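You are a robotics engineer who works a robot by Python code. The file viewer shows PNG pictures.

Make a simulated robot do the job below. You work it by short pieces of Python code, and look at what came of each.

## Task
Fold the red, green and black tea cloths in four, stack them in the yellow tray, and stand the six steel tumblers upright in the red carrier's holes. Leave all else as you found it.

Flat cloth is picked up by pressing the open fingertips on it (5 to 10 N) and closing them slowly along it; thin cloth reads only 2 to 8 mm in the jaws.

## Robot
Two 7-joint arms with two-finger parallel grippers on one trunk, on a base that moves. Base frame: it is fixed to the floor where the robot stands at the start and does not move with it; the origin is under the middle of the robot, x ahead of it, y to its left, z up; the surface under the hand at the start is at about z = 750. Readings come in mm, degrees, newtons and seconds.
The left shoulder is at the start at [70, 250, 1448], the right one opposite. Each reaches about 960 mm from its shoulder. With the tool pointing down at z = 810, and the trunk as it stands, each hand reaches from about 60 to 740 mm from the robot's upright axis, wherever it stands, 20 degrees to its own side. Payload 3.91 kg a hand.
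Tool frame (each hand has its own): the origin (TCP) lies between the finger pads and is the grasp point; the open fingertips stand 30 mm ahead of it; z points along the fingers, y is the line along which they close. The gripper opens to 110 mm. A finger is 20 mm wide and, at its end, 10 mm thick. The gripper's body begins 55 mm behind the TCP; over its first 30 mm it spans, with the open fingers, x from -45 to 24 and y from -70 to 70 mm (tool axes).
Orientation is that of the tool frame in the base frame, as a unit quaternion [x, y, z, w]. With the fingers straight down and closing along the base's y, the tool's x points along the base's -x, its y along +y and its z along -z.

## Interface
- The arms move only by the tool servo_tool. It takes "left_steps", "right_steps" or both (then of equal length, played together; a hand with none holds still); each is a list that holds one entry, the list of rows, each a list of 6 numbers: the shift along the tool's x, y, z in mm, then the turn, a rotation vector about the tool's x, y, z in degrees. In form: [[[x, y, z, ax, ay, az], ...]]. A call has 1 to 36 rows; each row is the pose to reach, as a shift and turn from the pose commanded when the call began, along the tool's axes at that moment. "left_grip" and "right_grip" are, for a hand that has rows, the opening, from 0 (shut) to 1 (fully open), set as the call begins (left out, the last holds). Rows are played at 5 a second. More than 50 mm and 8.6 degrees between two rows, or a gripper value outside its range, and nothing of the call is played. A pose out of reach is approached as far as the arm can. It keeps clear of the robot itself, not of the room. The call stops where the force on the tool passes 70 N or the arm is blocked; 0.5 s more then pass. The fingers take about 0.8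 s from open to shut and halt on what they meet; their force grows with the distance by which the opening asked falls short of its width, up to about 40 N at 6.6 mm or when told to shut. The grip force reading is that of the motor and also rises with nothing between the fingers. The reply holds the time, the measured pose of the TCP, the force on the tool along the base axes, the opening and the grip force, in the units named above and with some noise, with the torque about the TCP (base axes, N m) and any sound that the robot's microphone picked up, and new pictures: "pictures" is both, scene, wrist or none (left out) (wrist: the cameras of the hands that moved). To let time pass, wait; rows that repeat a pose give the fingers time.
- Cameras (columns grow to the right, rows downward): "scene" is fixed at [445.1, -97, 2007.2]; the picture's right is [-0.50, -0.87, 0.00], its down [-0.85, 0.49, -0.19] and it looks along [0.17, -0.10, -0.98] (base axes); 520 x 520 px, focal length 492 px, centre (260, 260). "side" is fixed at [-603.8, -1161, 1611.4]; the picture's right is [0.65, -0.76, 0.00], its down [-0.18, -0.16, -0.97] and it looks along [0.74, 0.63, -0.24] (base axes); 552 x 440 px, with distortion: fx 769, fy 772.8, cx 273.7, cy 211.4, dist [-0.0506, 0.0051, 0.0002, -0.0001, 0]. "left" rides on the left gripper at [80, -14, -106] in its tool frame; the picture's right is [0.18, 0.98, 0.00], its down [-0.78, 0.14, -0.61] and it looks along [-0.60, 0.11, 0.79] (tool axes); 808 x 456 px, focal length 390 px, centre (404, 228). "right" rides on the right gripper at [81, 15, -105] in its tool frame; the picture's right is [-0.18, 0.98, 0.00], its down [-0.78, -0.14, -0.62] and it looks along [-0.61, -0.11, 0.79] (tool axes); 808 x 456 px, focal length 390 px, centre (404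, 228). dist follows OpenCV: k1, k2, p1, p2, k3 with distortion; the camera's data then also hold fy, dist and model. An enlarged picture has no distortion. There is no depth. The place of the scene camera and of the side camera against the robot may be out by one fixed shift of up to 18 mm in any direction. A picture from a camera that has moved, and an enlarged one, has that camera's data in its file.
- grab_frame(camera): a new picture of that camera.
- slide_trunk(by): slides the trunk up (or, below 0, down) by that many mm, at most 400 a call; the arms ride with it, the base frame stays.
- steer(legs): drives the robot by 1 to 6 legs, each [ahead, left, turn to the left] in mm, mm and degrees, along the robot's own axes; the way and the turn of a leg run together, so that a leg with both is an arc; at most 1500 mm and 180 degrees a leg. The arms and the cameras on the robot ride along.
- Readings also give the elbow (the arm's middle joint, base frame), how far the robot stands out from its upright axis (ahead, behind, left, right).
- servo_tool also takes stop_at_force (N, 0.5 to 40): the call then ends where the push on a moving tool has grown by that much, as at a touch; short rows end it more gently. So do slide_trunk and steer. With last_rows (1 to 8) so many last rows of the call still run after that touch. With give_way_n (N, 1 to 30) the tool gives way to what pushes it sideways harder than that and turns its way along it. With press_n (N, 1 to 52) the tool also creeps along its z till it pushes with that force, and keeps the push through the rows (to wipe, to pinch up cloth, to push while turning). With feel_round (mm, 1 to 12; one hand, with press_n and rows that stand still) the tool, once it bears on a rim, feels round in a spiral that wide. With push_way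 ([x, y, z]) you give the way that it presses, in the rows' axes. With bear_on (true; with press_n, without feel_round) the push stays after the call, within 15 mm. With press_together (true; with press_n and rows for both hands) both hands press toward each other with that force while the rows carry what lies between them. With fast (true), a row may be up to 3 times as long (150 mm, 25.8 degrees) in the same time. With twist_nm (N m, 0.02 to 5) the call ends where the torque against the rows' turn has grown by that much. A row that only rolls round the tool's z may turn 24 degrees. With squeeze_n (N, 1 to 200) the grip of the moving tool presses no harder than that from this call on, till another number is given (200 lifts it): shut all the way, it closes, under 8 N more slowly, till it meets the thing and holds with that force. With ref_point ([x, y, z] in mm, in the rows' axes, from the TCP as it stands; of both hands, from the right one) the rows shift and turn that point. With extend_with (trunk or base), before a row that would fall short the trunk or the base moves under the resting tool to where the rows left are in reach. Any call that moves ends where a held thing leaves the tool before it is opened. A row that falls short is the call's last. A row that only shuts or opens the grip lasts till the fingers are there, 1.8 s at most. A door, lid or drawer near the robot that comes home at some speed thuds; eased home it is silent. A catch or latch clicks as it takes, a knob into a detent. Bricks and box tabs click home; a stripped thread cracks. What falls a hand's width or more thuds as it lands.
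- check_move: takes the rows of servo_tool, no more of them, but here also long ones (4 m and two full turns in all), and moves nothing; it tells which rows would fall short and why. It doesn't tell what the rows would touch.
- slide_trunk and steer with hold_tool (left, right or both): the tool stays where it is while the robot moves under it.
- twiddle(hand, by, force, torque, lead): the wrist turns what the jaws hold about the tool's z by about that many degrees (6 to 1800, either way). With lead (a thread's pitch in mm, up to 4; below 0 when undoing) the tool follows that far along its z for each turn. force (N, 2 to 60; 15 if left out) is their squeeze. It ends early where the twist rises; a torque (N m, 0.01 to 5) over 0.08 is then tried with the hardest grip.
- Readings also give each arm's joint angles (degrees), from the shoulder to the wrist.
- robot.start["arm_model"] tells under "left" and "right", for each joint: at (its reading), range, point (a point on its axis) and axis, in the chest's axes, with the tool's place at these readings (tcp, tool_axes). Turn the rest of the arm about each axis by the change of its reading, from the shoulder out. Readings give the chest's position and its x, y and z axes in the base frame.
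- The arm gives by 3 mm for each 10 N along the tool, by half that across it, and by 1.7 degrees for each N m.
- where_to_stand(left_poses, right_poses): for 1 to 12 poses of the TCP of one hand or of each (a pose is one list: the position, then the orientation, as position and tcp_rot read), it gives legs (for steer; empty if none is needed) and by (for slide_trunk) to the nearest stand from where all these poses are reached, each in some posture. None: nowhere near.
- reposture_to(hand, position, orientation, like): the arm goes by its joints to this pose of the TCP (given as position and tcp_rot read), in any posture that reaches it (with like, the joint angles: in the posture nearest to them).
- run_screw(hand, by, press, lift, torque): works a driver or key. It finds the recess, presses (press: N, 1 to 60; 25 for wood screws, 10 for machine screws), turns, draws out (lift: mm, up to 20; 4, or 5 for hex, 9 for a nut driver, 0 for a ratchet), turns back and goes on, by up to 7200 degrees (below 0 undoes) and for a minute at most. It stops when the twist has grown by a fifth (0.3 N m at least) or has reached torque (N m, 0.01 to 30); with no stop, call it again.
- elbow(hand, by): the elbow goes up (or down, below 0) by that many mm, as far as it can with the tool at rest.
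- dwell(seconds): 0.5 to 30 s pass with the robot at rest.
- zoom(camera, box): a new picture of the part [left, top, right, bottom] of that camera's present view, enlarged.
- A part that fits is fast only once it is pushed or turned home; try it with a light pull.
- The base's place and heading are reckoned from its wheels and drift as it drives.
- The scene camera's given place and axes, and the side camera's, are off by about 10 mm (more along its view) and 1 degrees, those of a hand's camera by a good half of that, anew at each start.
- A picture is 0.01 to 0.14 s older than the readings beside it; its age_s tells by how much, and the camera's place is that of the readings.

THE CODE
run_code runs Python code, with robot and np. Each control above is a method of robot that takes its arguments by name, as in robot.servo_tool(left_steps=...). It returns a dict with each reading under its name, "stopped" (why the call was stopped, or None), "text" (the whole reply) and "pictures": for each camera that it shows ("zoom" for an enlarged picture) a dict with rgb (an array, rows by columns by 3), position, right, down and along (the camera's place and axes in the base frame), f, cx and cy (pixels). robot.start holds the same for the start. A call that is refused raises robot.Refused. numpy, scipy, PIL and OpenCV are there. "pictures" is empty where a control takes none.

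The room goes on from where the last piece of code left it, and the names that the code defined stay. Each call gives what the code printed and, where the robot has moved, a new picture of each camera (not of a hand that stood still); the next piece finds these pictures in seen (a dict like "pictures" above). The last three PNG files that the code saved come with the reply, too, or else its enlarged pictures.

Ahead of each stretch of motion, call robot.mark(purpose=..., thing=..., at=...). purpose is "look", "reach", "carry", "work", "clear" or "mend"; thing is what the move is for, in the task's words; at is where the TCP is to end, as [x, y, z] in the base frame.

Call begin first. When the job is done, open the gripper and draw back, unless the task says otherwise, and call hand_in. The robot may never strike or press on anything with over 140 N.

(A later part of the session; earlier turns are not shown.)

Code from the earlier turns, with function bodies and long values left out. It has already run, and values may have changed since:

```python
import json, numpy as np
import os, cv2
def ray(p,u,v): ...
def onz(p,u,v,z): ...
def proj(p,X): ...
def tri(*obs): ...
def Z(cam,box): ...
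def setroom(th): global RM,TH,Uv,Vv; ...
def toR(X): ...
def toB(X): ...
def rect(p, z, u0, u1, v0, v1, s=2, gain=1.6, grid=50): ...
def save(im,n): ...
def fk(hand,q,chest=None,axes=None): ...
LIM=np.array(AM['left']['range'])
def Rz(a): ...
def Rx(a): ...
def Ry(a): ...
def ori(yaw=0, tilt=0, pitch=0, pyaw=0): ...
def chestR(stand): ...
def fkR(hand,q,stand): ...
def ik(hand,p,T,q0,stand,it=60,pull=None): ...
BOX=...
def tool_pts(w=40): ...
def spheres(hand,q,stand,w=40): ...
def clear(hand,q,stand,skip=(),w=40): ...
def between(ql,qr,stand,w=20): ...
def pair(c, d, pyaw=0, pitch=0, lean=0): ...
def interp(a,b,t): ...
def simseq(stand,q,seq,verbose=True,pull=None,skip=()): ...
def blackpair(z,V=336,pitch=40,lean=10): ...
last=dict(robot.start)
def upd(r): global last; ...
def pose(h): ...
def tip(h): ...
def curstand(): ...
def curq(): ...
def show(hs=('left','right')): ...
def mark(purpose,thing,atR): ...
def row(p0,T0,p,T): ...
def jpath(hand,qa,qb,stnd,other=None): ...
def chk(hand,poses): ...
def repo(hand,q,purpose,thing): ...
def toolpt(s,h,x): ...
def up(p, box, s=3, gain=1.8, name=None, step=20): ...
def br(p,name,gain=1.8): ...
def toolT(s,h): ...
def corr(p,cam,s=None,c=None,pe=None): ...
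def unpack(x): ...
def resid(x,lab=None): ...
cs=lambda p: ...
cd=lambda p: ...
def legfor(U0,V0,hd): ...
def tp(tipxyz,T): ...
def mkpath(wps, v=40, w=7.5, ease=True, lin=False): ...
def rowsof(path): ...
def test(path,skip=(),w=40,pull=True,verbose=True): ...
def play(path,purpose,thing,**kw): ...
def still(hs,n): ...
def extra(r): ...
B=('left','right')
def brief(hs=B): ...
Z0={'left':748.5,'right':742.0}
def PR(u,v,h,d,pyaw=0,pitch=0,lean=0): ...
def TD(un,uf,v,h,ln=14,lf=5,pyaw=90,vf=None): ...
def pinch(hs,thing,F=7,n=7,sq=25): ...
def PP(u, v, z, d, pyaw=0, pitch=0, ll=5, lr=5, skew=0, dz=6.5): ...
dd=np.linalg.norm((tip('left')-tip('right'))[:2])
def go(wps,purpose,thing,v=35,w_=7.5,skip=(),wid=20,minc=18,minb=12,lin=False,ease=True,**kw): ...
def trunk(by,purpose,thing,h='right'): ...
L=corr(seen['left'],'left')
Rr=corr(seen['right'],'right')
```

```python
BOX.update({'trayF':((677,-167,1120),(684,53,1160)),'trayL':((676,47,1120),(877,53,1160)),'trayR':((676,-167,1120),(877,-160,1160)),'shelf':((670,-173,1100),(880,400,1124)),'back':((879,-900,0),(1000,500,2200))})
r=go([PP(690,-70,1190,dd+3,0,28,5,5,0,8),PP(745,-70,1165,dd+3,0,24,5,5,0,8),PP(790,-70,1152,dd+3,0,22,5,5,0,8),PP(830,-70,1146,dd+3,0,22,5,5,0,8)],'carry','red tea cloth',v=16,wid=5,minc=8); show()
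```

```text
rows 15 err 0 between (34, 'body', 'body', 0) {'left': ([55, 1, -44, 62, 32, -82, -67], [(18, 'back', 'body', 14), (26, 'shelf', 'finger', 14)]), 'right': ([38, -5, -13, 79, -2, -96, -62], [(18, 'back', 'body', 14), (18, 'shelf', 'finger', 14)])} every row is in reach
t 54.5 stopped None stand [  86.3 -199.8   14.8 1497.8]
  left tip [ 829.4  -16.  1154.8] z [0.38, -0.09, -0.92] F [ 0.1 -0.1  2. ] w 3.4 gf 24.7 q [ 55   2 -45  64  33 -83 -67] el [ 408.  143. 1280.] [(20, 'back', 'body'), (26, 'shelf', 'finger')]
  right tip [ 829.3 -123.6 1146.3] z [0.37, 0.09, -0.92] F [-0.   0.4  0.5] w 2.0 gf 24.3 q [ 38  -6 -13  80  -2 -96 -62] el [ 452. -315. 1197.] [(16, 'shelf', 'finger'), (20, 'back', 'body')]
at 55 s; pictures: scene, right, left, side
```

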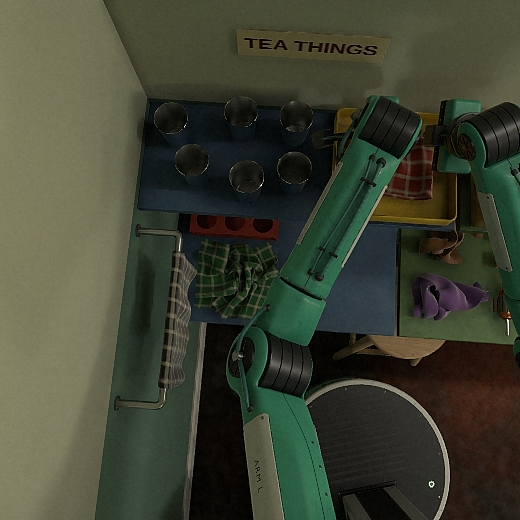

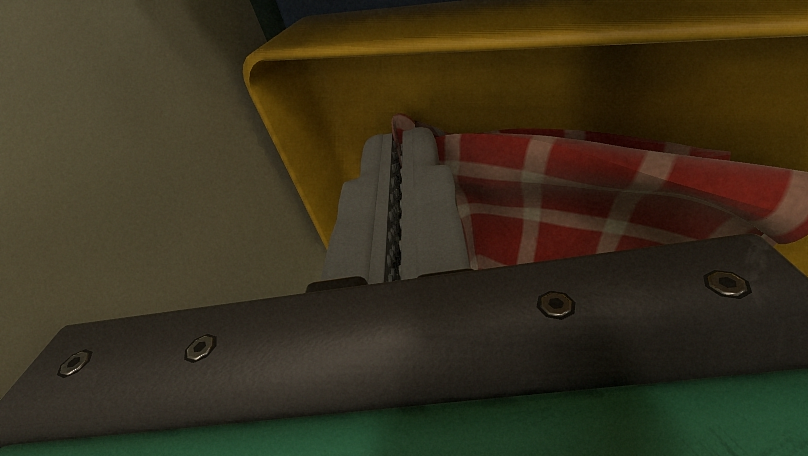

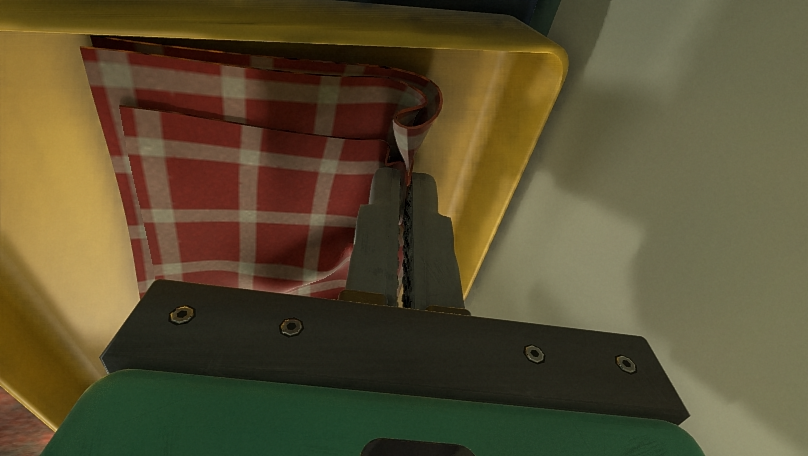

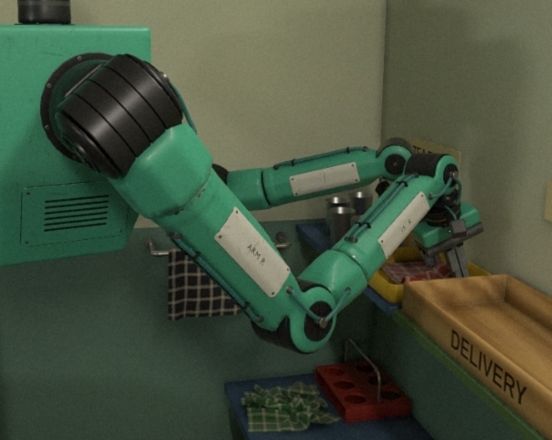

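```python
br(Z('side',[345,235,495,310]),'a.png',1.7); br(Z('scene',[370,120,460,220]),'b.png',1.7); br(Z('right',[380,60,808,300]),'c.png',2.2)
L=corr(seen['left'],'left'); print([toR(onz(L,u,v,1138)) for u,v in((80,47),(120,106),(140,295))])
```

```text
[array([ 729.5,   32.6, 1138. ]), array([ 734.1,   15.2, 1138. ]), array([ 717.6,  -75.1, 1138. ])]
at 55 s; pictures: a.png, b.png, c.png
```

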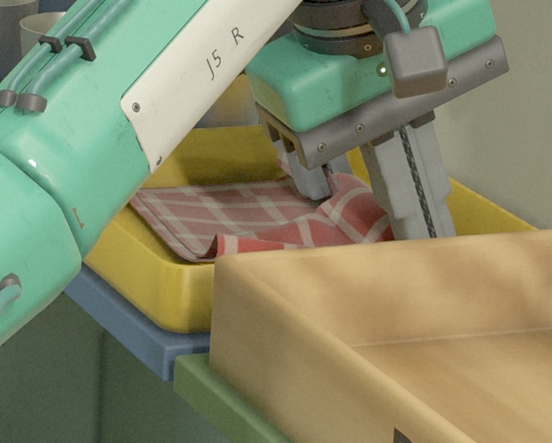

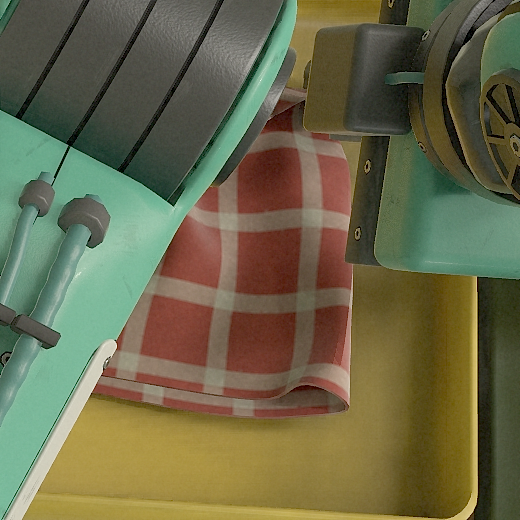

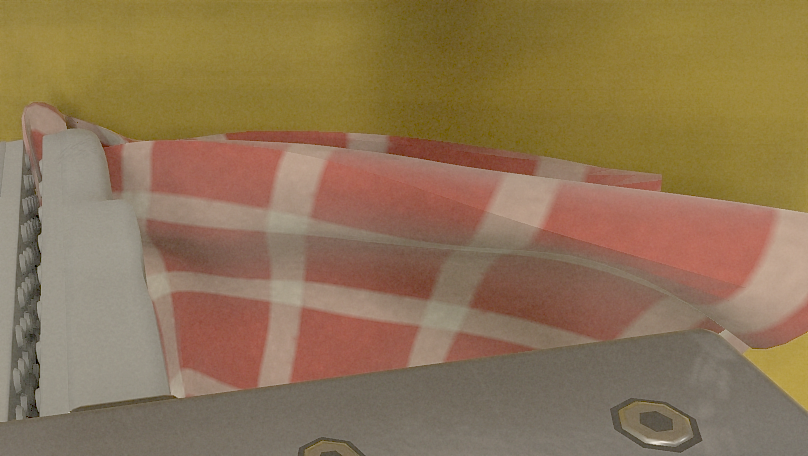

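```python
r=go([PP(835,-70,1138,dd+3,0,22,5,5,0,8)],'carry','red tea cloth',v=10,wid=5,minc=3); brief()
r=go([PP(836,-70,1139,dd+3,0,22,5,5,0,8),PP(830,-70,1160,dd+3,0,22,5,5,0,8),PP(815,-70,1200,dd+6,0,24,5,5,0,8)],'clear','red tea cloth',v=13,wid=26,minc=3,left_grip=0.24,right_grip=0.24); show()
```

```text
rows 2 err 0 between (35, 'body', 'body', 0) {'left': ([55, 1, -45, 61, 33, -81, -67], [(13, 'back', 'body', 1), (18, 'shelf', 'finger', 1)]), 'right': ([38, -6, -13, 77, -2, -94, -62], [(10, 'shelf', 'finger', 1), (13, 'back', 'body', 1)])} every row is in reach
   l tip[ 834.9  -17.  1149.2] F[-1.2 -0.3  6.7] w3.4 gf23.6 | r tip[ 835.2 -124.6 1139.9] F[-0.2 -0.   3.8] w2.0 gf24.1 None
rows 7 err 0 between (34, 'body', 'body', 0) {'left': ([56, 3, -44, 71, 33, -88, -64], [(13, 'back', 'body', 0), (19, 'shelf', 'finger', 0)]), 'right': ([39, -6, -14, 86, -3, -102, -62], [(11, 'shelf', 'finger', 0), (12, 'back', 'body', 0)])} every row is in reach
t 58.1 stopped None stand [  87.  -199.6   14.8 1497.9]
  left tip [ 815.3  -14.4 1204.4] z [0.4, -0.08, -0.91] F [ 0.   0.9 -0.3] w 26.5 gf 0.1 q [ 56   4 -44  72  33 -88 -64] el [ 408.  157. 1285.] [(38, 'back', 'body'), (64, 'trayL', 'finger')]
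  right tip [ 814.7 -124.1 1198.1] z [0.4, 0.09, -0.91] F [ 0.2 -0.5 -0.4] w 25.8 gf 0.1 q [  39   -6  -14   86   -3 -103  -62] el [ 458. -313. 1202.] [(38, 'back', 'body'), (44, 'trayR', 'finger')]
at 58 s; pictures: scene, right, left, side
```

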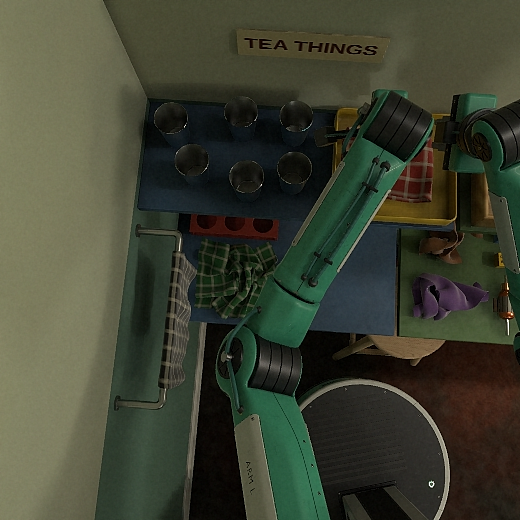

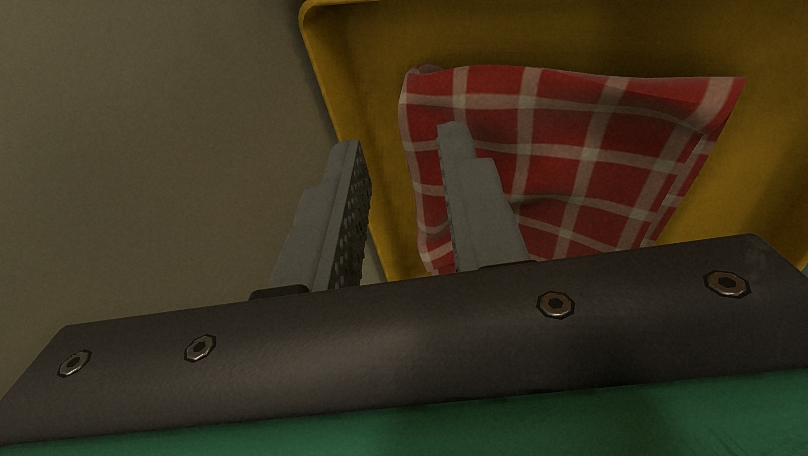

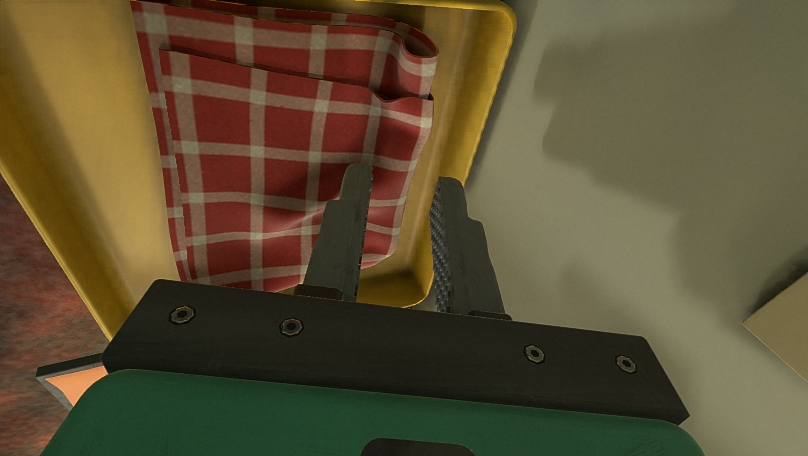

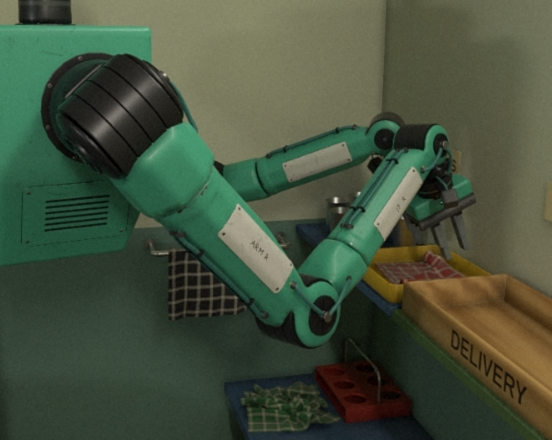

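```python
class Sim:
    def __init__(s): s.q=curq(); s.st=curstand()
    def pose(s,h): return fkR(h,s.q[h],s.st)[:2]
    def trunk(s,by):
        w=[]
        for t in np.linspace(0,1,6)[1:]:
            st_=s.st[:3]+(s.st[3]+by*t,); w+=[clear(h,s.q[h],st_)[0]+(h,) for h in B]
        s.st=st_; print('trunk',round(s.st[3]),min(w),[ (s.pose(h)[0]+30*s.pose(h)[1][:,2]).round() for h in B])
    def go(s,nm,wps,skip=(),wid=20):
        global pose
        keep=pose; pose=s.pose
        try: path=mkpath(wps)
        finally: pose=keep
        worst={h:[(999,)] for h in path}; bw=(999,); em=0; N=len(next(iter(path.values()))); lm=(999,)
        for i in range(N):
            for h in path:
                s.q[h],e=ik(h,*path[h][i],s.q[h],s.st,30); em=max(em,e)
                c=[x+(i,) for x in clear(h,s.q[h],s.st,skip,wid)]
                if c[0]<worst[h][0]: worst[h]=c
                m=np.minimum(s.q[h]-LIM[:,0],LIM[:,1]-s.q[h]); lm=min(lm,(round(m.min()),h[0],int(m.argmin())+1,i))
            bw=min(bw,between(s.q['left'],s.q['right'],s.st,wid)+(i,))
        print(nm,'rows',N,'err',round(em),'between',bw,'lim',lm)
        for h in path: print('    ',h[0],s.q[h].round().astype(int),'el',fkR(h,s.q[h],s.st)[2][3].round(),worst[h])
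def GP(u,v,h,d,pyaw=0,pitch=0,ll=6,lr=-26):
    return PP(u,v,Z0['right']+h,d,pyaw,pitch,ll,lr)
gpick=lambda h,ll=6,lr=-26:{'left':tp((518,174,Z0['left']+h),ori(-90,ll,0,78)),'right':tp((684,166,Z0['right']+h),ori(90,lr,0,122))}
s=Sim()
s.go('back',[PP(700,-70,1215,125,0,30),PP(625,-65,1190,150,8,32),PP(590,-50,1080,170,20,28,5,0)])
s.trunk(-235)
s.go('pick',[PP(590,60,835,190,55,14,6,-15),gpick(28)])
s.go('down',[gpick(0)])
s.go('lift',[GP(575,110,45,185,75)])
s.trunk(105)
s.go('hang',[GP(520,30,160,205,40,8),GP(450,-30,130,222,0,8)])
s.go('drag',[GP(445,-30,80,222,0,3),GP(520,-30,40,222,0,5),GP(620,-30,50,222,0,15),GP(740,-30,110,222,0,38)])
s.go('fold',[GP(665,-30,130,222,0,38),GP(590,-30,75,222,0,35),GP(540,-30,12,222,0,30)])
```

```text
back rows 10 err 0 between (37, 'body', 'body', 0) lim (5, 'r', 6, 3)
     l [ 21  23 -47 118  12 -94 -34] el [ 193.  240. 1155.] [(52, 'trayF', 'finger', 3), (70, 'trayL', 'finger', 3)]
     r [  9   3 -30 113  -5 -95 -66] el [ 298. -409. 1107.] [(34, 'shelf', 'finger', 8), (42, 'trayF', 'finger', 8)]
trunk 1263 (27, 'shelf', 'body', 'right') [array([561.,  30., 852.]), array([ 619., -130.,  845.])]
pick rows 16 err 0 between (16, 'body', 'body', 15) lim (6, 'l', 6, 6)
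     l [  11   20  -16  105   24 -103   -6] el [140. 209. 895.] [(58, 'black', 'fore', 14), (117, 'rail', 'fore', 14)]
     r [  46  -17  -60   46   16  -65 -140] el [ 454. -222. 1011.] [(14, 'carrier', 'finger', 15), (85, 'table', 'body', 15)]
down rows 1 err 0 between (16, 'body', 'body', 0) lim (5, 'r', 2, 0)
     l [  9  19 -17 102  23 -99  -6] el [134. 205. 892.] [(59, 'black', 'fore', 0), (86, 'table', 'body', 0)]
     r [  46  -18  -60   40   15  -61 -140] el [ 447. -214. 1011.] [(14, 'carrier', 'finger', 0), (57, 'table', 'body', 0)]
lift rows 8 err 0 between (18, 'body', 'body', 0) lim (5, 'r', 2, 0)
     l [   7   19  -18  113   23 -106   -4] el [119. 199. 888.] [(61, 'black', 'fore', 0), (90, 'table', 'body', 0)]
     r [ 41 -16 -55  56  -1 -90 -96] el [ 432. -232.  985.] [(16, 'carrier', 'finger', 0), (61, 'table', 'body', 0)]
trunk 1368 (26, 'shelf', 'cam', 'right') [array([486., 134., 898.]), array([664.,  86., 892.])]
hang rows 12 err 0 between (28, 'fore', 'fore', 0) lim (1, 'r', 6, 8)
     l [ 11  35 -39 118  35 -91 -57] el [ 105.  294. 1042.] [(42, 'lwall', 'upper', 11), (76, 'rail', 'fore', 11)]
     r [  -7  -20  -31  100  -49 -113  -57] el [ 150. -286.  998.] [(20, 'shelf', 'cam', 1), (41, 'trayF', 'cam', 1)]
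drag rows 11 err 0 between (61, 'fore', 'fore', 0) lim (2, 'r', 2, 1)
     l [ 28  17 -41  79  23 -54 -71] el [ 251.  214. 1036.] [(46, 'lwall', 'upper', 0), (80, 'rail', 'fore', 0)]
     r [ 20 -14 -22  69 -48 -84 -39] el [ 335. -284. 1012.] [(61, 'shelf', 'fore', 10), (82, 'trayF', 'fore', 10)]
fold rows 8 err 0 between (61, 'fore', 'fore', 0) lim (8, 'r', 2, 7)
     l [  6  28 -41  97  18 -53 -64] el [  95.  248. 1013.] [(55, 'black', 'fore', 0), (57, 'shelf', 'fore', 0)]
     r [ -2 -15 -30  78 -52 -86 -33] el [ 193. -315.  984.] [(46, 'table', 'body', 7), (243, 'shelf', 'body', 7)]
at 58 s; pictures: none, as the robot has not moved
```

```python
r=go([PP(705,-70,1212,125,0,29),PP(620,-65,1185,145,5,33),PP(565,-50,1085,165,15,30,5,0)],'reach','green tea cloth',wid=40,left_grip=0.36,right_grip=0.29)
if r: trunk(-230,'reach','green tea cloth'); show()
tz=cs(Z('scene',[320,95,480,240])); br(tz,'a.png',1.3)
```

```text
rows 11 err 0 between (37, 'body', 'body', 0) {'left': ([19, 26, -47, 122, 12, -91, -37], [(45, 'trayF', 'finger', 3), (65, 'trayL', 'finger', 3)]), 'right': ([6, 2, -33, 117, -11, -96, -60], [(39, 'trayF', 'finger', 3), (44, 'crate', 'finger', 3)])} every row is in reach
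t 65.0 stopped None stand [  83.  -200.    14.8 1267.6]
  left tip [543.4  29.1 861.6] z [0.51, 0.04, -0.86] F [0.2 0.8 0.2] w 39.4 gf 0.1 q [ 18  26 -46 122  12 -91 -38] el [167. 247. 925.] [(87, 'lwall', 'upper'), (107, 'black', 'fore')]
  right tip [ 585.6 -128.8  855.4] z [0.48, 0.12, -0.87] F [-0.2 -0.3 -0.1] w 32.0 gf 0.0 q [  6   1 -33 117 -12 -96 -60] el [ 269. -408.  872.] [(129, 'shelf', 'body'), (130, 'shelfR', 'body')]
at 65 s; pictures: scene, right, left, side, a.png
```

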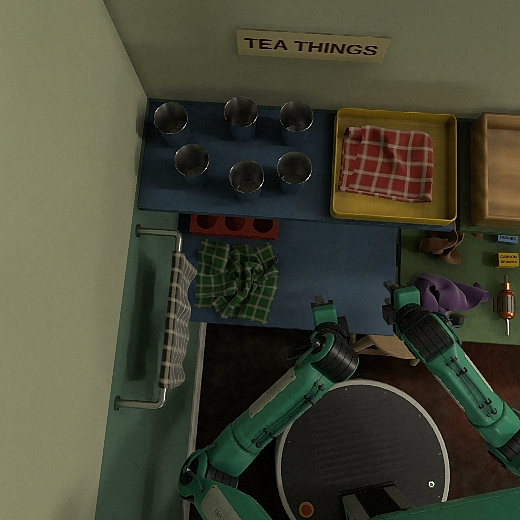

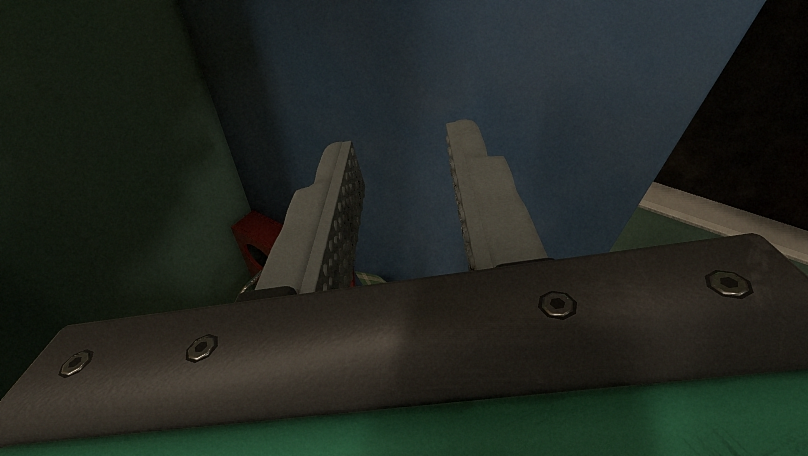

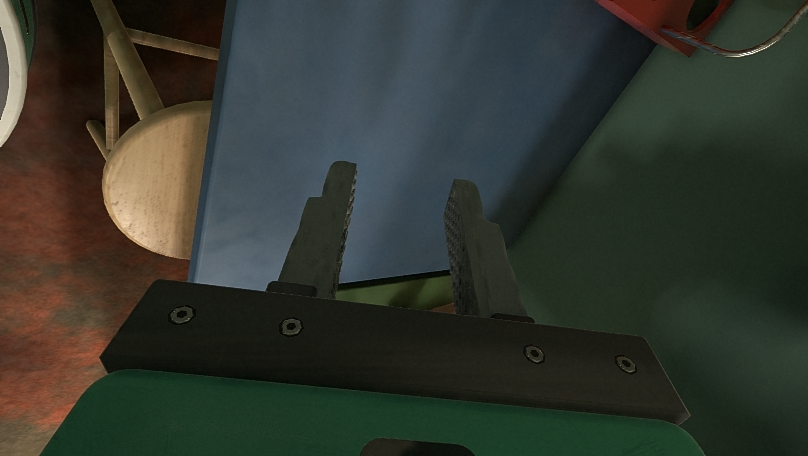

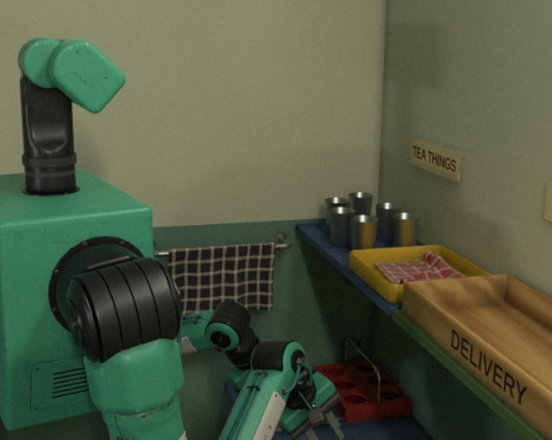

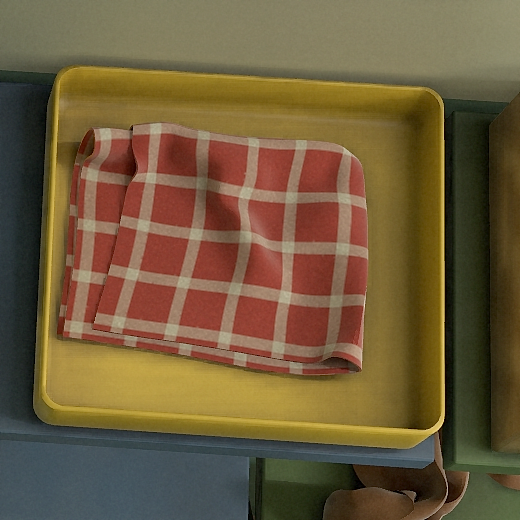

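```python
sz=cd(Z('side',[345,235,495,310])); br(sz,'a.png',1.4)
r=go([PP(590,60,832,190,55,14,8,-14),gpick(32,12,-25)],'reach','green tea cloth',wid=36,minc=10); show()
```

```text
rows 16 err 0 between (27, 'body', 'body', 15) {'left': ([7, 19, -14, 107, 23, -97, -8], [(59, 'black', 'fore', 15), (114, 'rail', 'fore', 15)]), 'right': ([47, -18, -59, 44, 16, -65, -141], [(10, 'carrier', 'finger', 15), (85, 'handle', 'finger', 15)])} every row is in reach
t 69.1 stopped None stand [  84.1 -198.4   14.8 1267.2]
  left tip [518.2 173.9 779.7] z [0.2, -0.04, -0.98] F [ 0.3  0.3 -0.1] w 39.4 gf 0.2 q [  7  20 -14 108  24 -97  -7] el [116. 203. 896.] [(56, 'black', 'fore'), (111, 'rail', 'fore')]
  right tip [684.7 166.2 773.6] z [0.36, 0.23, -0.91] F [ 0.2 -0.3 -0.3] w 32.0 gf 0.1 q [  47  -17  -60   45   17  -66 -141] el [ 452. -222. 1019.] [(10, 'carrier', 'finger'), (84, 'handle', 'finger')]
at 69 s; pictures: scene, right, left, side, a.png
```

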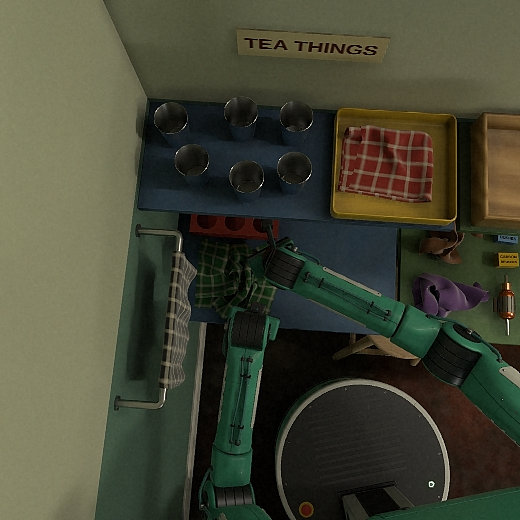

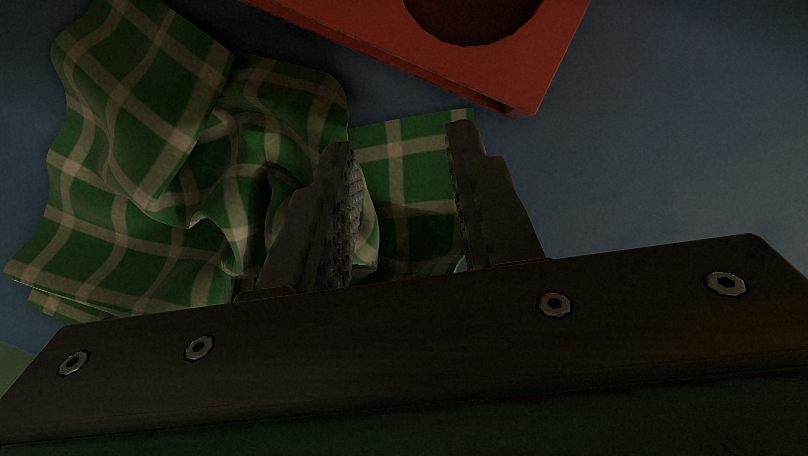

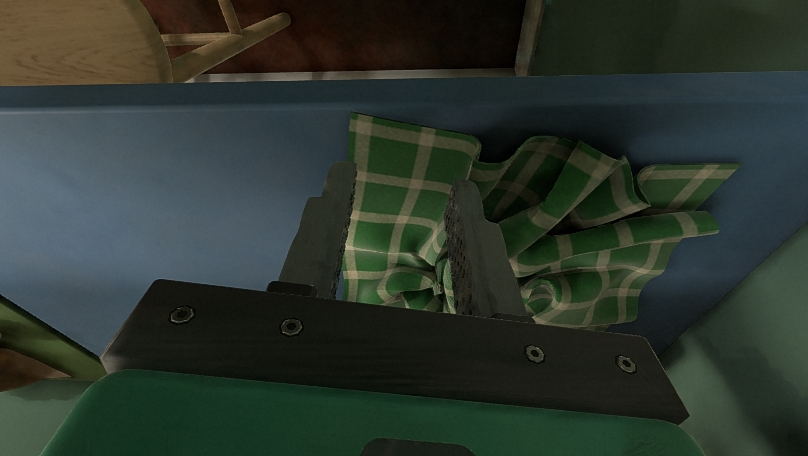

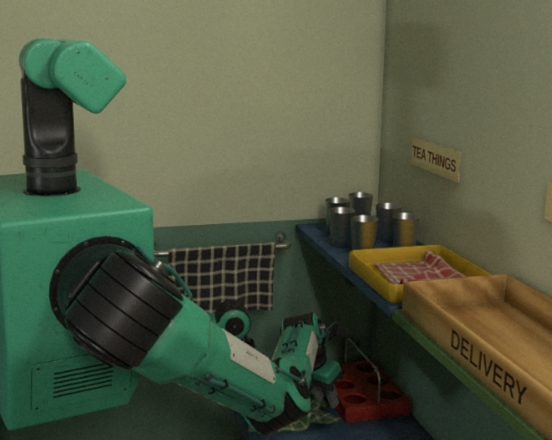

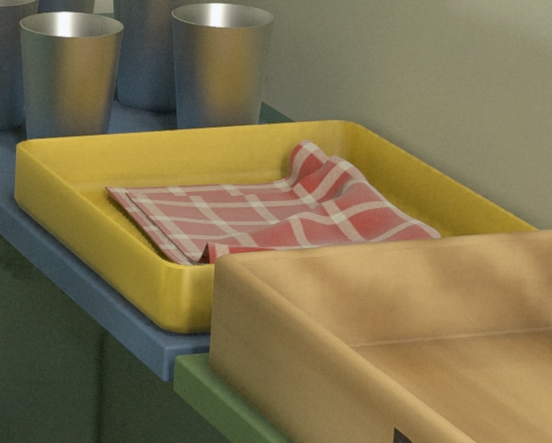

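```python
L=corr(seen['left'],'left'); Rr=corr(seen['right'],'right')
def fingers_on(im,p,T,w,u1,v1,s,col=(255,0,255)):
    for sg in(-1,1):
        pts=[p+T@np.array([x,sg*y,30]) for x,y in((10,w/2),(10,w/2+10),(-10,w/2+10),(-10,w/2))]
        cv2.polylines(im,[np.array([[(v1-q[1])*s,(u1-q[0])*s] for q in pts]).round().astype(np.int32)],True,col,1)
ia=rect(L,748,480,600,110,260,s=4,gain=2,grid=20); ib=rect(Rr,741,630,750,100,250,s=4,gain=2.4,grid=20)
fingers_on(ia,*pose('left'),39,600,260,4); fingers_on(ib,*pose('right'),32,750,250,4)
save(np.hstack([ia,ib]),'a.png'); br(Z('right',[260,50,560,290]),'b.png',2.4)
print([toR(onz(L,u,v,748))[:2] for u,v in((351,113),(470,135),(345,245))],[toR(onz(Rr,u,v,741))[:2] for u,v in((473,108),(350,127),(465,240),(533,117))])
```

```text
[array([499.9, 149.5]), array([512.2, 203.4]), array([594.1, 131.9])] [array([711.5, 148.3]), array([684. , 194.3]), array([657.7, 127.2]), array([717.7, 123.8])]
at 69 s; pictures: a.png, b.png
```

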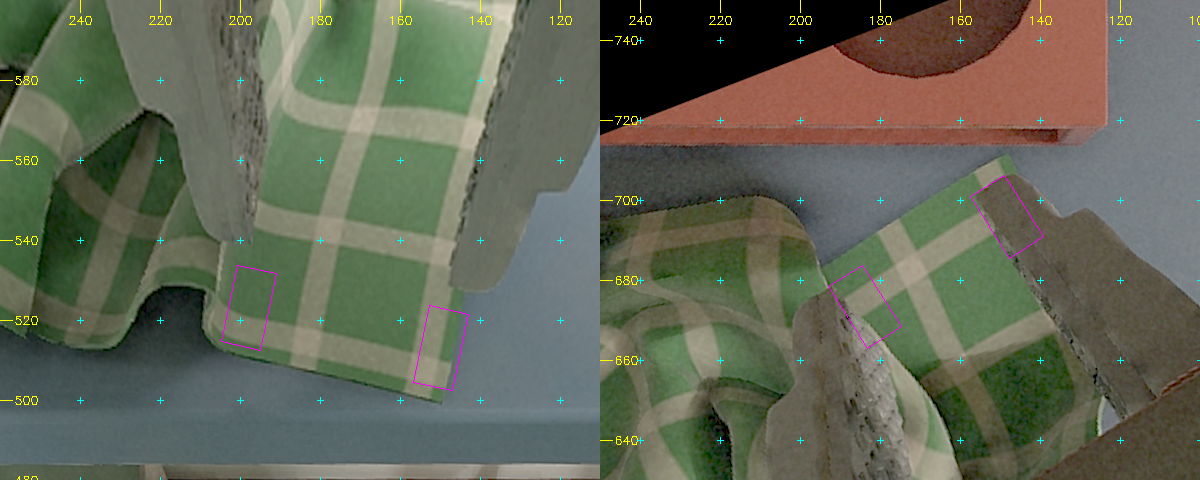

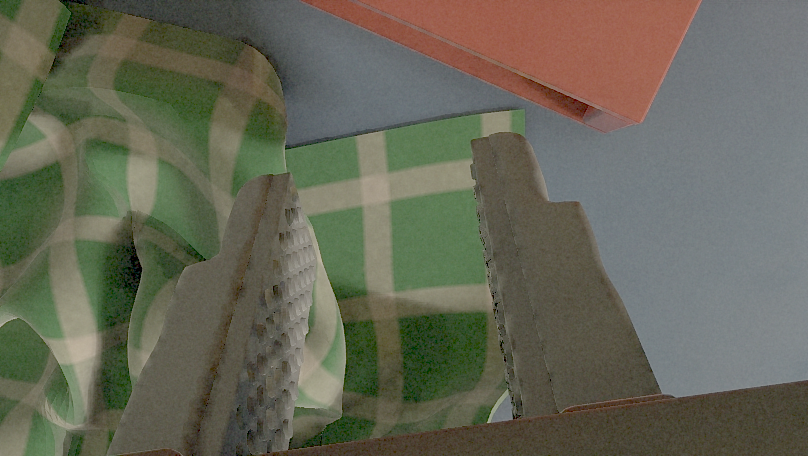

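```python
tgt={'left':tp((518,174.5,756),ori(-90,12,0,78)),'right':tp((686.5,163,751),ori(90,-25,0,122))}
r=go([tgt],'reach','green tea cloth',v=14,wid=34,minc=4); brief()
if r: pinch(B,'green tea cloth',F=8)
```

```text
rows 2 err 0 between (29, 'body', 'body', 0) {'left': ([6, 19, -15, 105, 23, -93, -8], [(58, 'black', 'fore', 0), (103, 'table', 'body', 0)]), 'right': ([47, -18, -60, 41, 16, -62, -141], [(8, 'carrier', 'finger', 1), (68, 'table', 'body', 1)])} every row is in reach
   l tip[518.5 174.8 755.6] F[ 0.6  0.3 -0.3] w39.4 gf0.0 | r tip[686.  162.9 751.6] F[0.6 0.2 0.3] w32.0 gf0.1 None
   l tip[519.3 174.9 750.8] F[-1.5  1.   8.6] w39.4 gf0.1 | r tip[690.9 166.9 742.6] F[-1.7 -2.   8.2] w32.0 gf0.1 None
   l tip[520.2 174.  750.7] F[-0.3  0.4  8.2] w8.8 gf22.3 | r tip[691.3 167.5 743. ] F[-0.1  0.5  7.8] w2.0 gf24.5 None
at 74 s; pictures: scene, right, left, side
```

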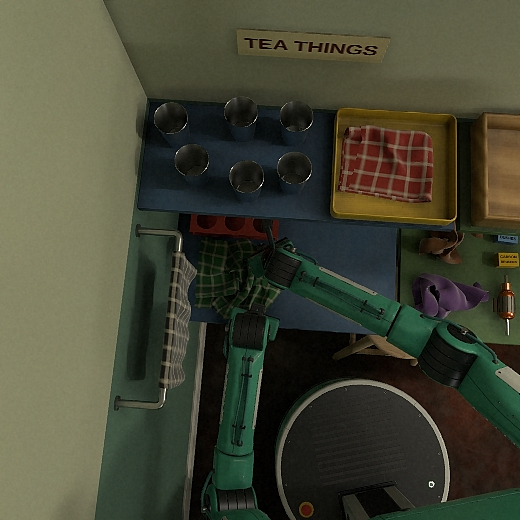

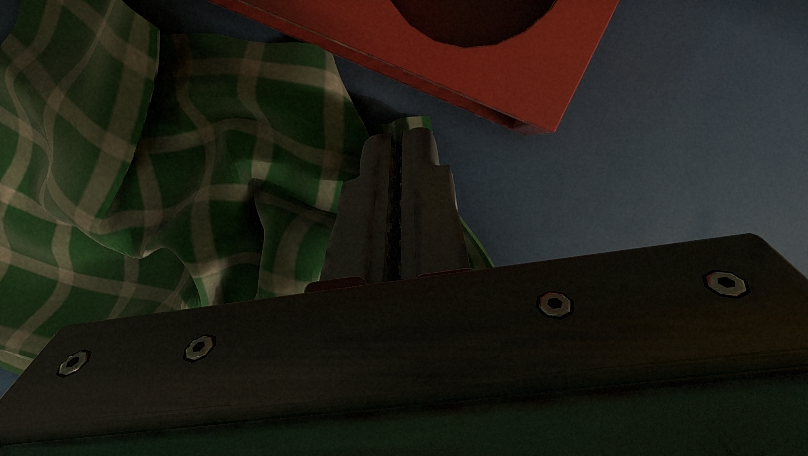

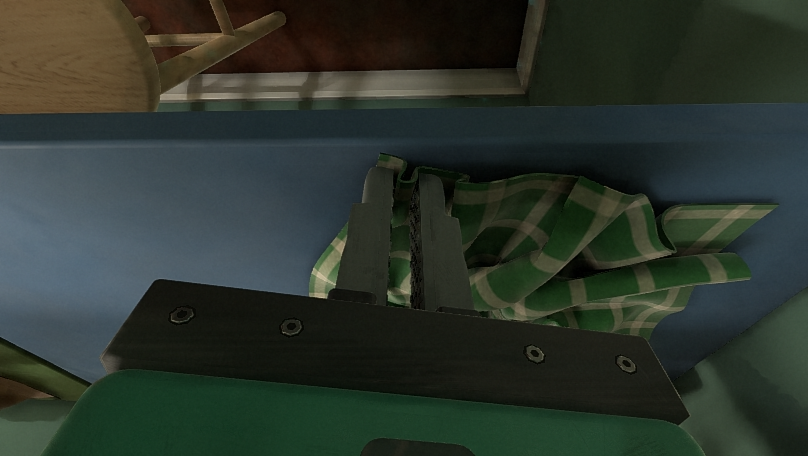

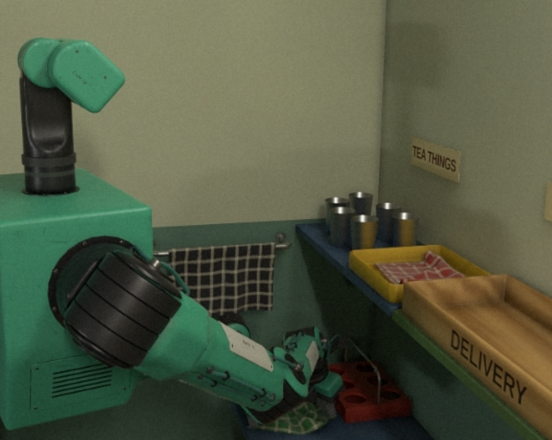

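```python
cur={h:pose(h) for h in B}
up2={h:(cur[h][0]+[0,0,2.5],cur[h][1]) for h in B}
mark('work','green tea cloth',up2['right'][0])
r=upd(robot.servo_tool(**rowsof({h:[up2[h]]*3 for h in B}),left_grip=0,right_grip=0,squeeze_n=38)); brief()
if min(last[h+'_width'] for h in B)>1:
    r=go([{'left':tp((513,165,785),ori(-90,12,0,78)),'right':tp((680,150,778),ori(90,-25,0,112))},GP(568,110,48,185,72,0,10,-24)],'work','green tea cloth',v=25,wid=6,minc=8); brief()
    if r and min(last[h+'_width'] for h in B)>1: trunk(100,'work','green tea cloth'); show()
```

```text
l tip[520.  173.9 750.8] F[0.4 1.  3.7] w8.8 gf22.2 | r tip[691.6 167.4 743.2] F[-0.2  0.5  3.5] w2.0 gf40.2 None
rows 9 err 0 between (28, 'body', 'body', 2) {'left': ([4, 21, -17, 115, 24, -102, -7], [(61, 'black', 'fore', 0), (96, 'table', 'body', 0)]), 'right': ([43, -15, -59, 56, 5, -91, -92], [(14, 'carrier', 'finger', 0), (71, 'table', 'body', 0)])} every row is in reach
   l tip[480.1 138.6 795.2] F[ 0.2  0.1 -0.4] w8.8 gf22.4 | r tip[655.4  79.8 788.1] F[ 0.1 -0.  -0.3] w2.0 gf40.1 None
t 78.8 stopped None stand [  84.4 -198.4   14.8 1367.9]
  left tip [480.  139.2 894.2] z [0.16, -0.06, -0.99] F [ 0.3  0.2 -0.4] w 8.8 gf 22.1 q [   4   21  -17  115   24 -102   -8] el [ 94. 202. 995.] [(79, 'black', 'body'), (90, 'rail', 'fore')]
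  right tip [655.7  80.2 886.5] z [0.39, -0.12, -0.91] F [ 0.  -0.4 -0.4] w 2.0 gf 40.0 q [ 42 -15 -59  57   5 -91 -92] el [ 439. -243. 1093.] [(29, 'shelf', 'cam'), (50, 'trayF', 'cam')]
at 79 s; pictures: scene, right, left, side
```

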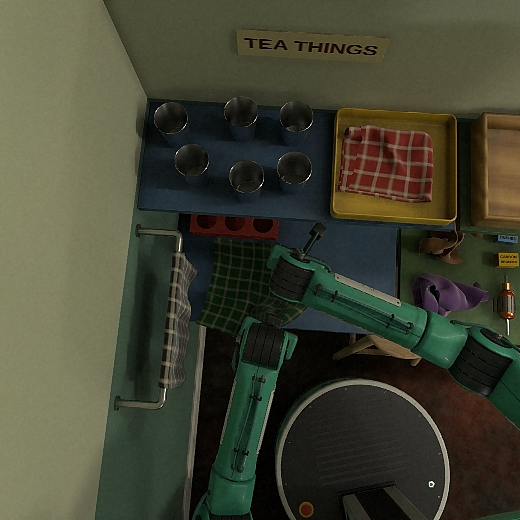

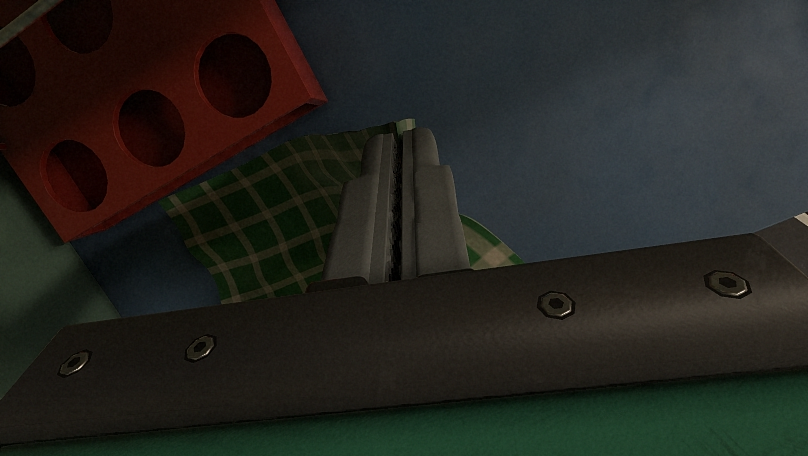

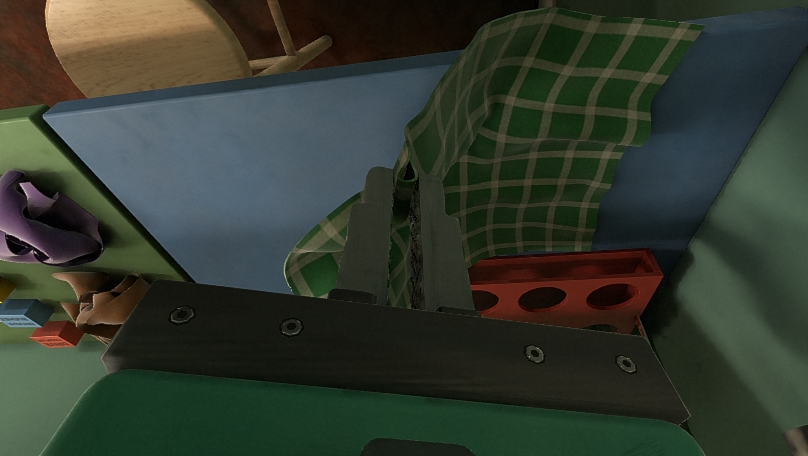

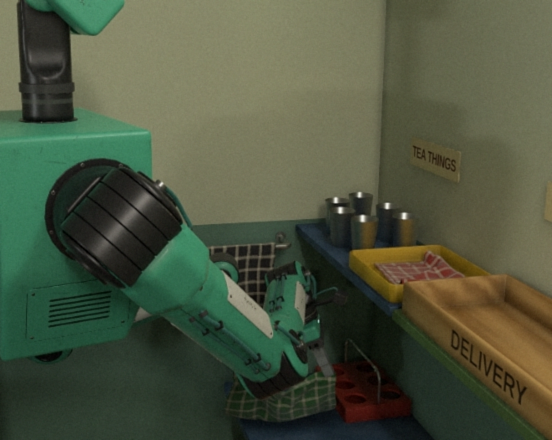

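```python
L=corr(seen['left'],'left'); Rr=corr(seen['right'],'right')
print([toR(onz(L,u,v,749))[:2] for u,v in((704,25),(650,146),(591,248))],[toR(onz(Rr,u,v,741))[:2] for u,v in((158,203),)])
def GT(un,uf,v,h,ll=14,lr=-20,pitch=0,vf=None):
    vf=v if vf is None else vf
    return {'left':tp((un,v,Z0['left']+h),ori(-90,ll,pitch,90)),'right':tp((uf,vf,Z0['right']+h-1),ori(90,lr,pitch,90))}
s=Sim()
s.go('drag',[GT(505,712,50,90,12,-22,0,30),GT(532,755,-60,65,14,-20),GT(535,760,-165,70,18,-18)])
s.go('fold',[GT(535,760,-90,85,16,-20),GT(535,760,-20,55,14,-20,-8),GT(535,760,30,12,14,-20,-15)])
```

```text
[array([488.2, 323.5]), array([579.3, 317.8]), array([703.8, 296.3])] [array([710.4, 285.2])]
drag rows 10 err 0 between (49, 'body', 'fore', 0) lim (10, 'r', 2, 0)
     l [  2  -9 -41  93 -13 -85  25] el [136.  -6. 977.] [(95, 'black', 'body', 0), (108, 'rail', 'fore', 0)]
     r [  36   17  -53   72   23  -76 -123] el [ 471. -459. 1064.] [(26, 'shelfR', 'fore', 9), (33, 'shelf', 'fore', 9)]
fold rows 7 err 31 between (63, 'body', 'fore', 2) lim (4, 'r', 2, 5)
     l [  3   6 -19  92  21 -77   4] el [112. 107. 971.] [(76, 'table', 'body', 6), (155, 'black', 'fore', 6)]
     r [  54  -19  -93   15   43  -59 -114] el [ 467. -200. 1152.] [(17, 'shelf', 'fore', 1), (19, 'shelfR', 'fore', 1)]
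at 79 s; pictures: none, as the robot has not moved
```

```python
s=Sim(); s.trunk(-70)
W1=[GT(508,715,45,65,12,-22,0,25),GT(533,757,-60,55,14,-21),GT(535,760,-170,65,16,-20)]
s.go('drag',W1)
s.go('fold',[GT(535,760,-95,80,16,-22),GT(535,760,-25,55,14,-22,-5),GT(535,760,25,12,14,-22,-10)])
```

```text
trunk 1298 (43, 'shelf', 'cam', 'right') [array([479., 141., 826.]), array([655.,  82., 819.])]
drag rows 10 err 0 between (49, 'body', 'fore', 0) lim (11, 'r', 2, 0)
     l [  6 -10 -43  99 -11 -97  26] el [162.  -6. 911.] [(98, 'black', 'body', 0), (134, 'rail', 'fore', 0)]
     r [  37   20  -51   82   23  -83 -122] el [ 478. -477. 1003.] [(40, 'shelfR', 'fore', 9), (42, 'shelf', 'fore', 9)]
fold rows 7 err 0 between (51, 'body', 'fore', 1) lim (8, 'r', 2, 6)
     l [  4   6 -21 102  15 -89   9] el [120. 104. 901.] [(82, 'table', 'body', 6), (170, 'black', 'fore', 6)]
     r [  51  -15  -60   31   13  -73 -118] el [ 475. -230. 1064.] [(30, 'shelf', 'fore', 1), (32, 'shelfR', 'fore', 1)]
at 79 s; pictures: none, as the robot has not moved
```

```python
trunk(-70,'work','green tea cloth')
r=go(W1,'work','green tea cloth',v=20,wid=6); show()
br(Z('scene',[190,205,410,350]),'a.png',1.6)
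```

```text
rows 18 err 0 between (47, 'body', 'fore', 0) {'left': ([6, -10, -43, 99, -11, -97, 26], [(91, 'black', 'body', 0), (127, 'rail', 'fore', 0)]), 'right': ([37, 20, -51, 82, 23, -83, -122], [(40, 'shelfR', 'fore', 17), (42, 'shelf', 'fore', 17)])} every row is in reach
t 85.1 stopped None stand [  84.7 -201.2   14.8 1298.3]
  left tip [ 534.4 -170.5  811.5] z [0.27, 0.0, -0.96] F [ 0.2  0.4 -0.1] w 8.8 gf 22.3 q [  8  -8 -45 100  -8 -97  28] el [169.  10. 910.] [(146, 'table', 'body'), (165, 'shelfR', 'fore')]
  right tip [ 759.1 -170.6  804.5] z [0.34, 0.0, -0.94] F [-0.5 -0.2 -0.3] w 2.0 gf 39.9 q [  37   20  -52   83   23  -83 -121] el [ 476. -479. 1002.] [(38, 'shelfR', 'fore'), (40, 'shelf', 'fore')]
at 85 s; pictures: scene, right, left, side, a.png
```

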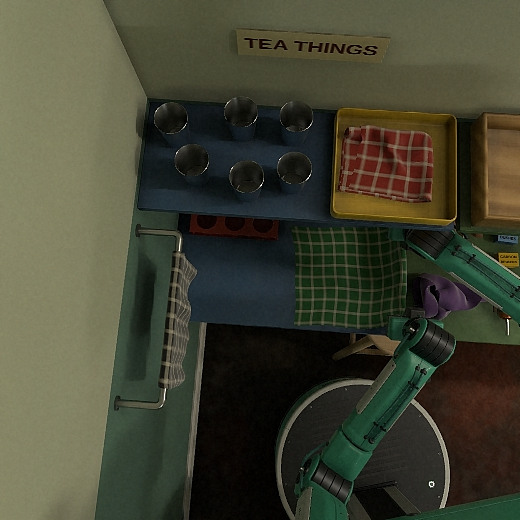

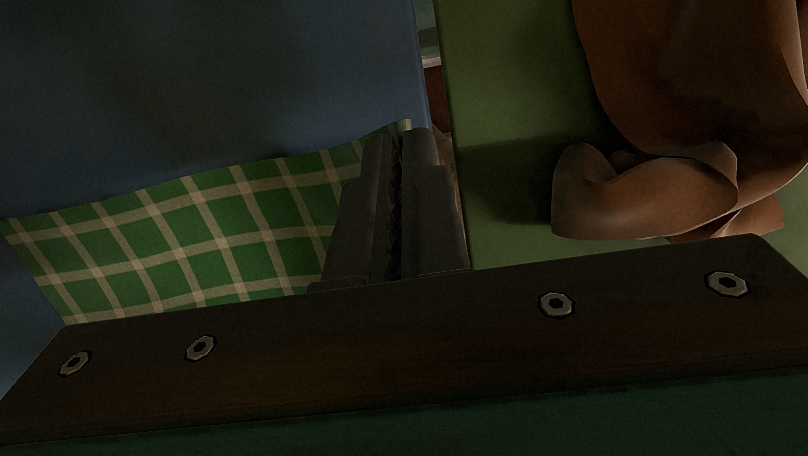

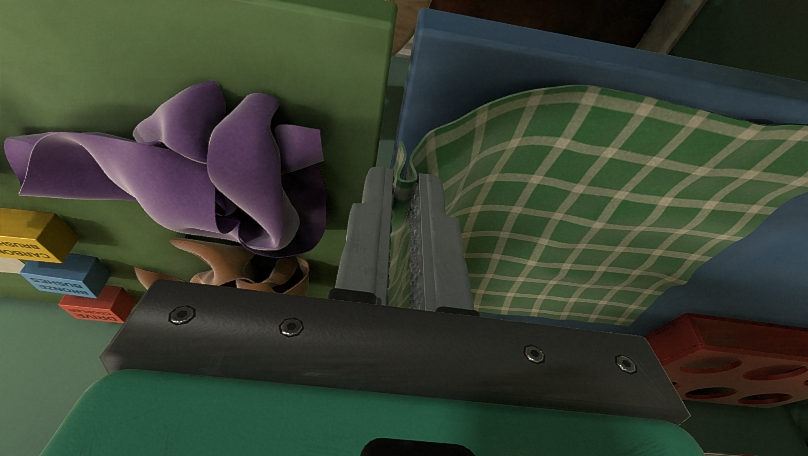

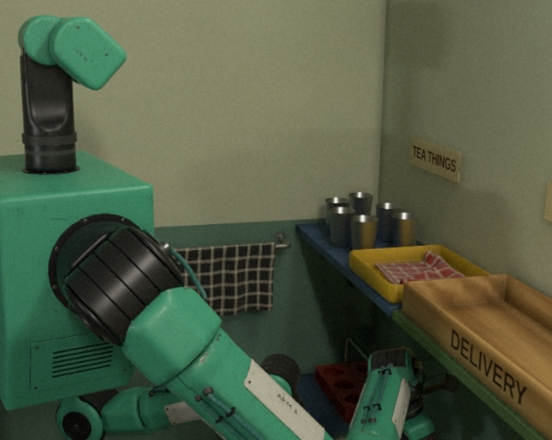

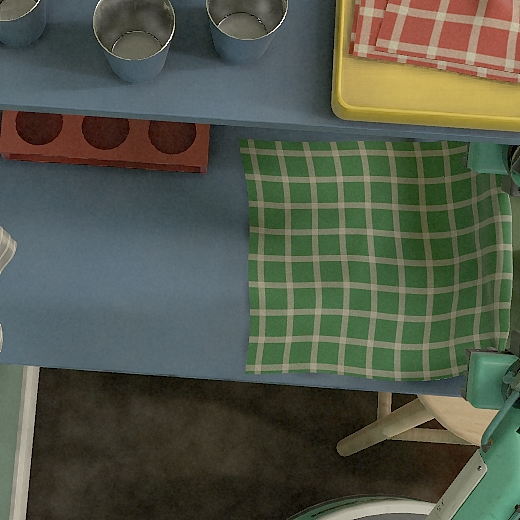

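```python
zz=cs(Z('scene',[275,210,425,345])); save(rect(zz,744,480,780,-210,130,s=2.5,grid=25),'a.png')
Rr=corr(seen['right'],'right'); print([toR(onz(Rr,u,v,741))[:2] for u,v in((0,221),(62,322),(240,165))])
br(Z('left',[330,110,490,230]),'b.png',1.8); br(Z('right',[320,90,480,200]),'c.png',2.5)
```

```text
[array([754.7,  79.1]), array([684.4,  72.1]), array([761.7, -76.8])]
at 85 s; pictures: a.png, b.png, c.png
```

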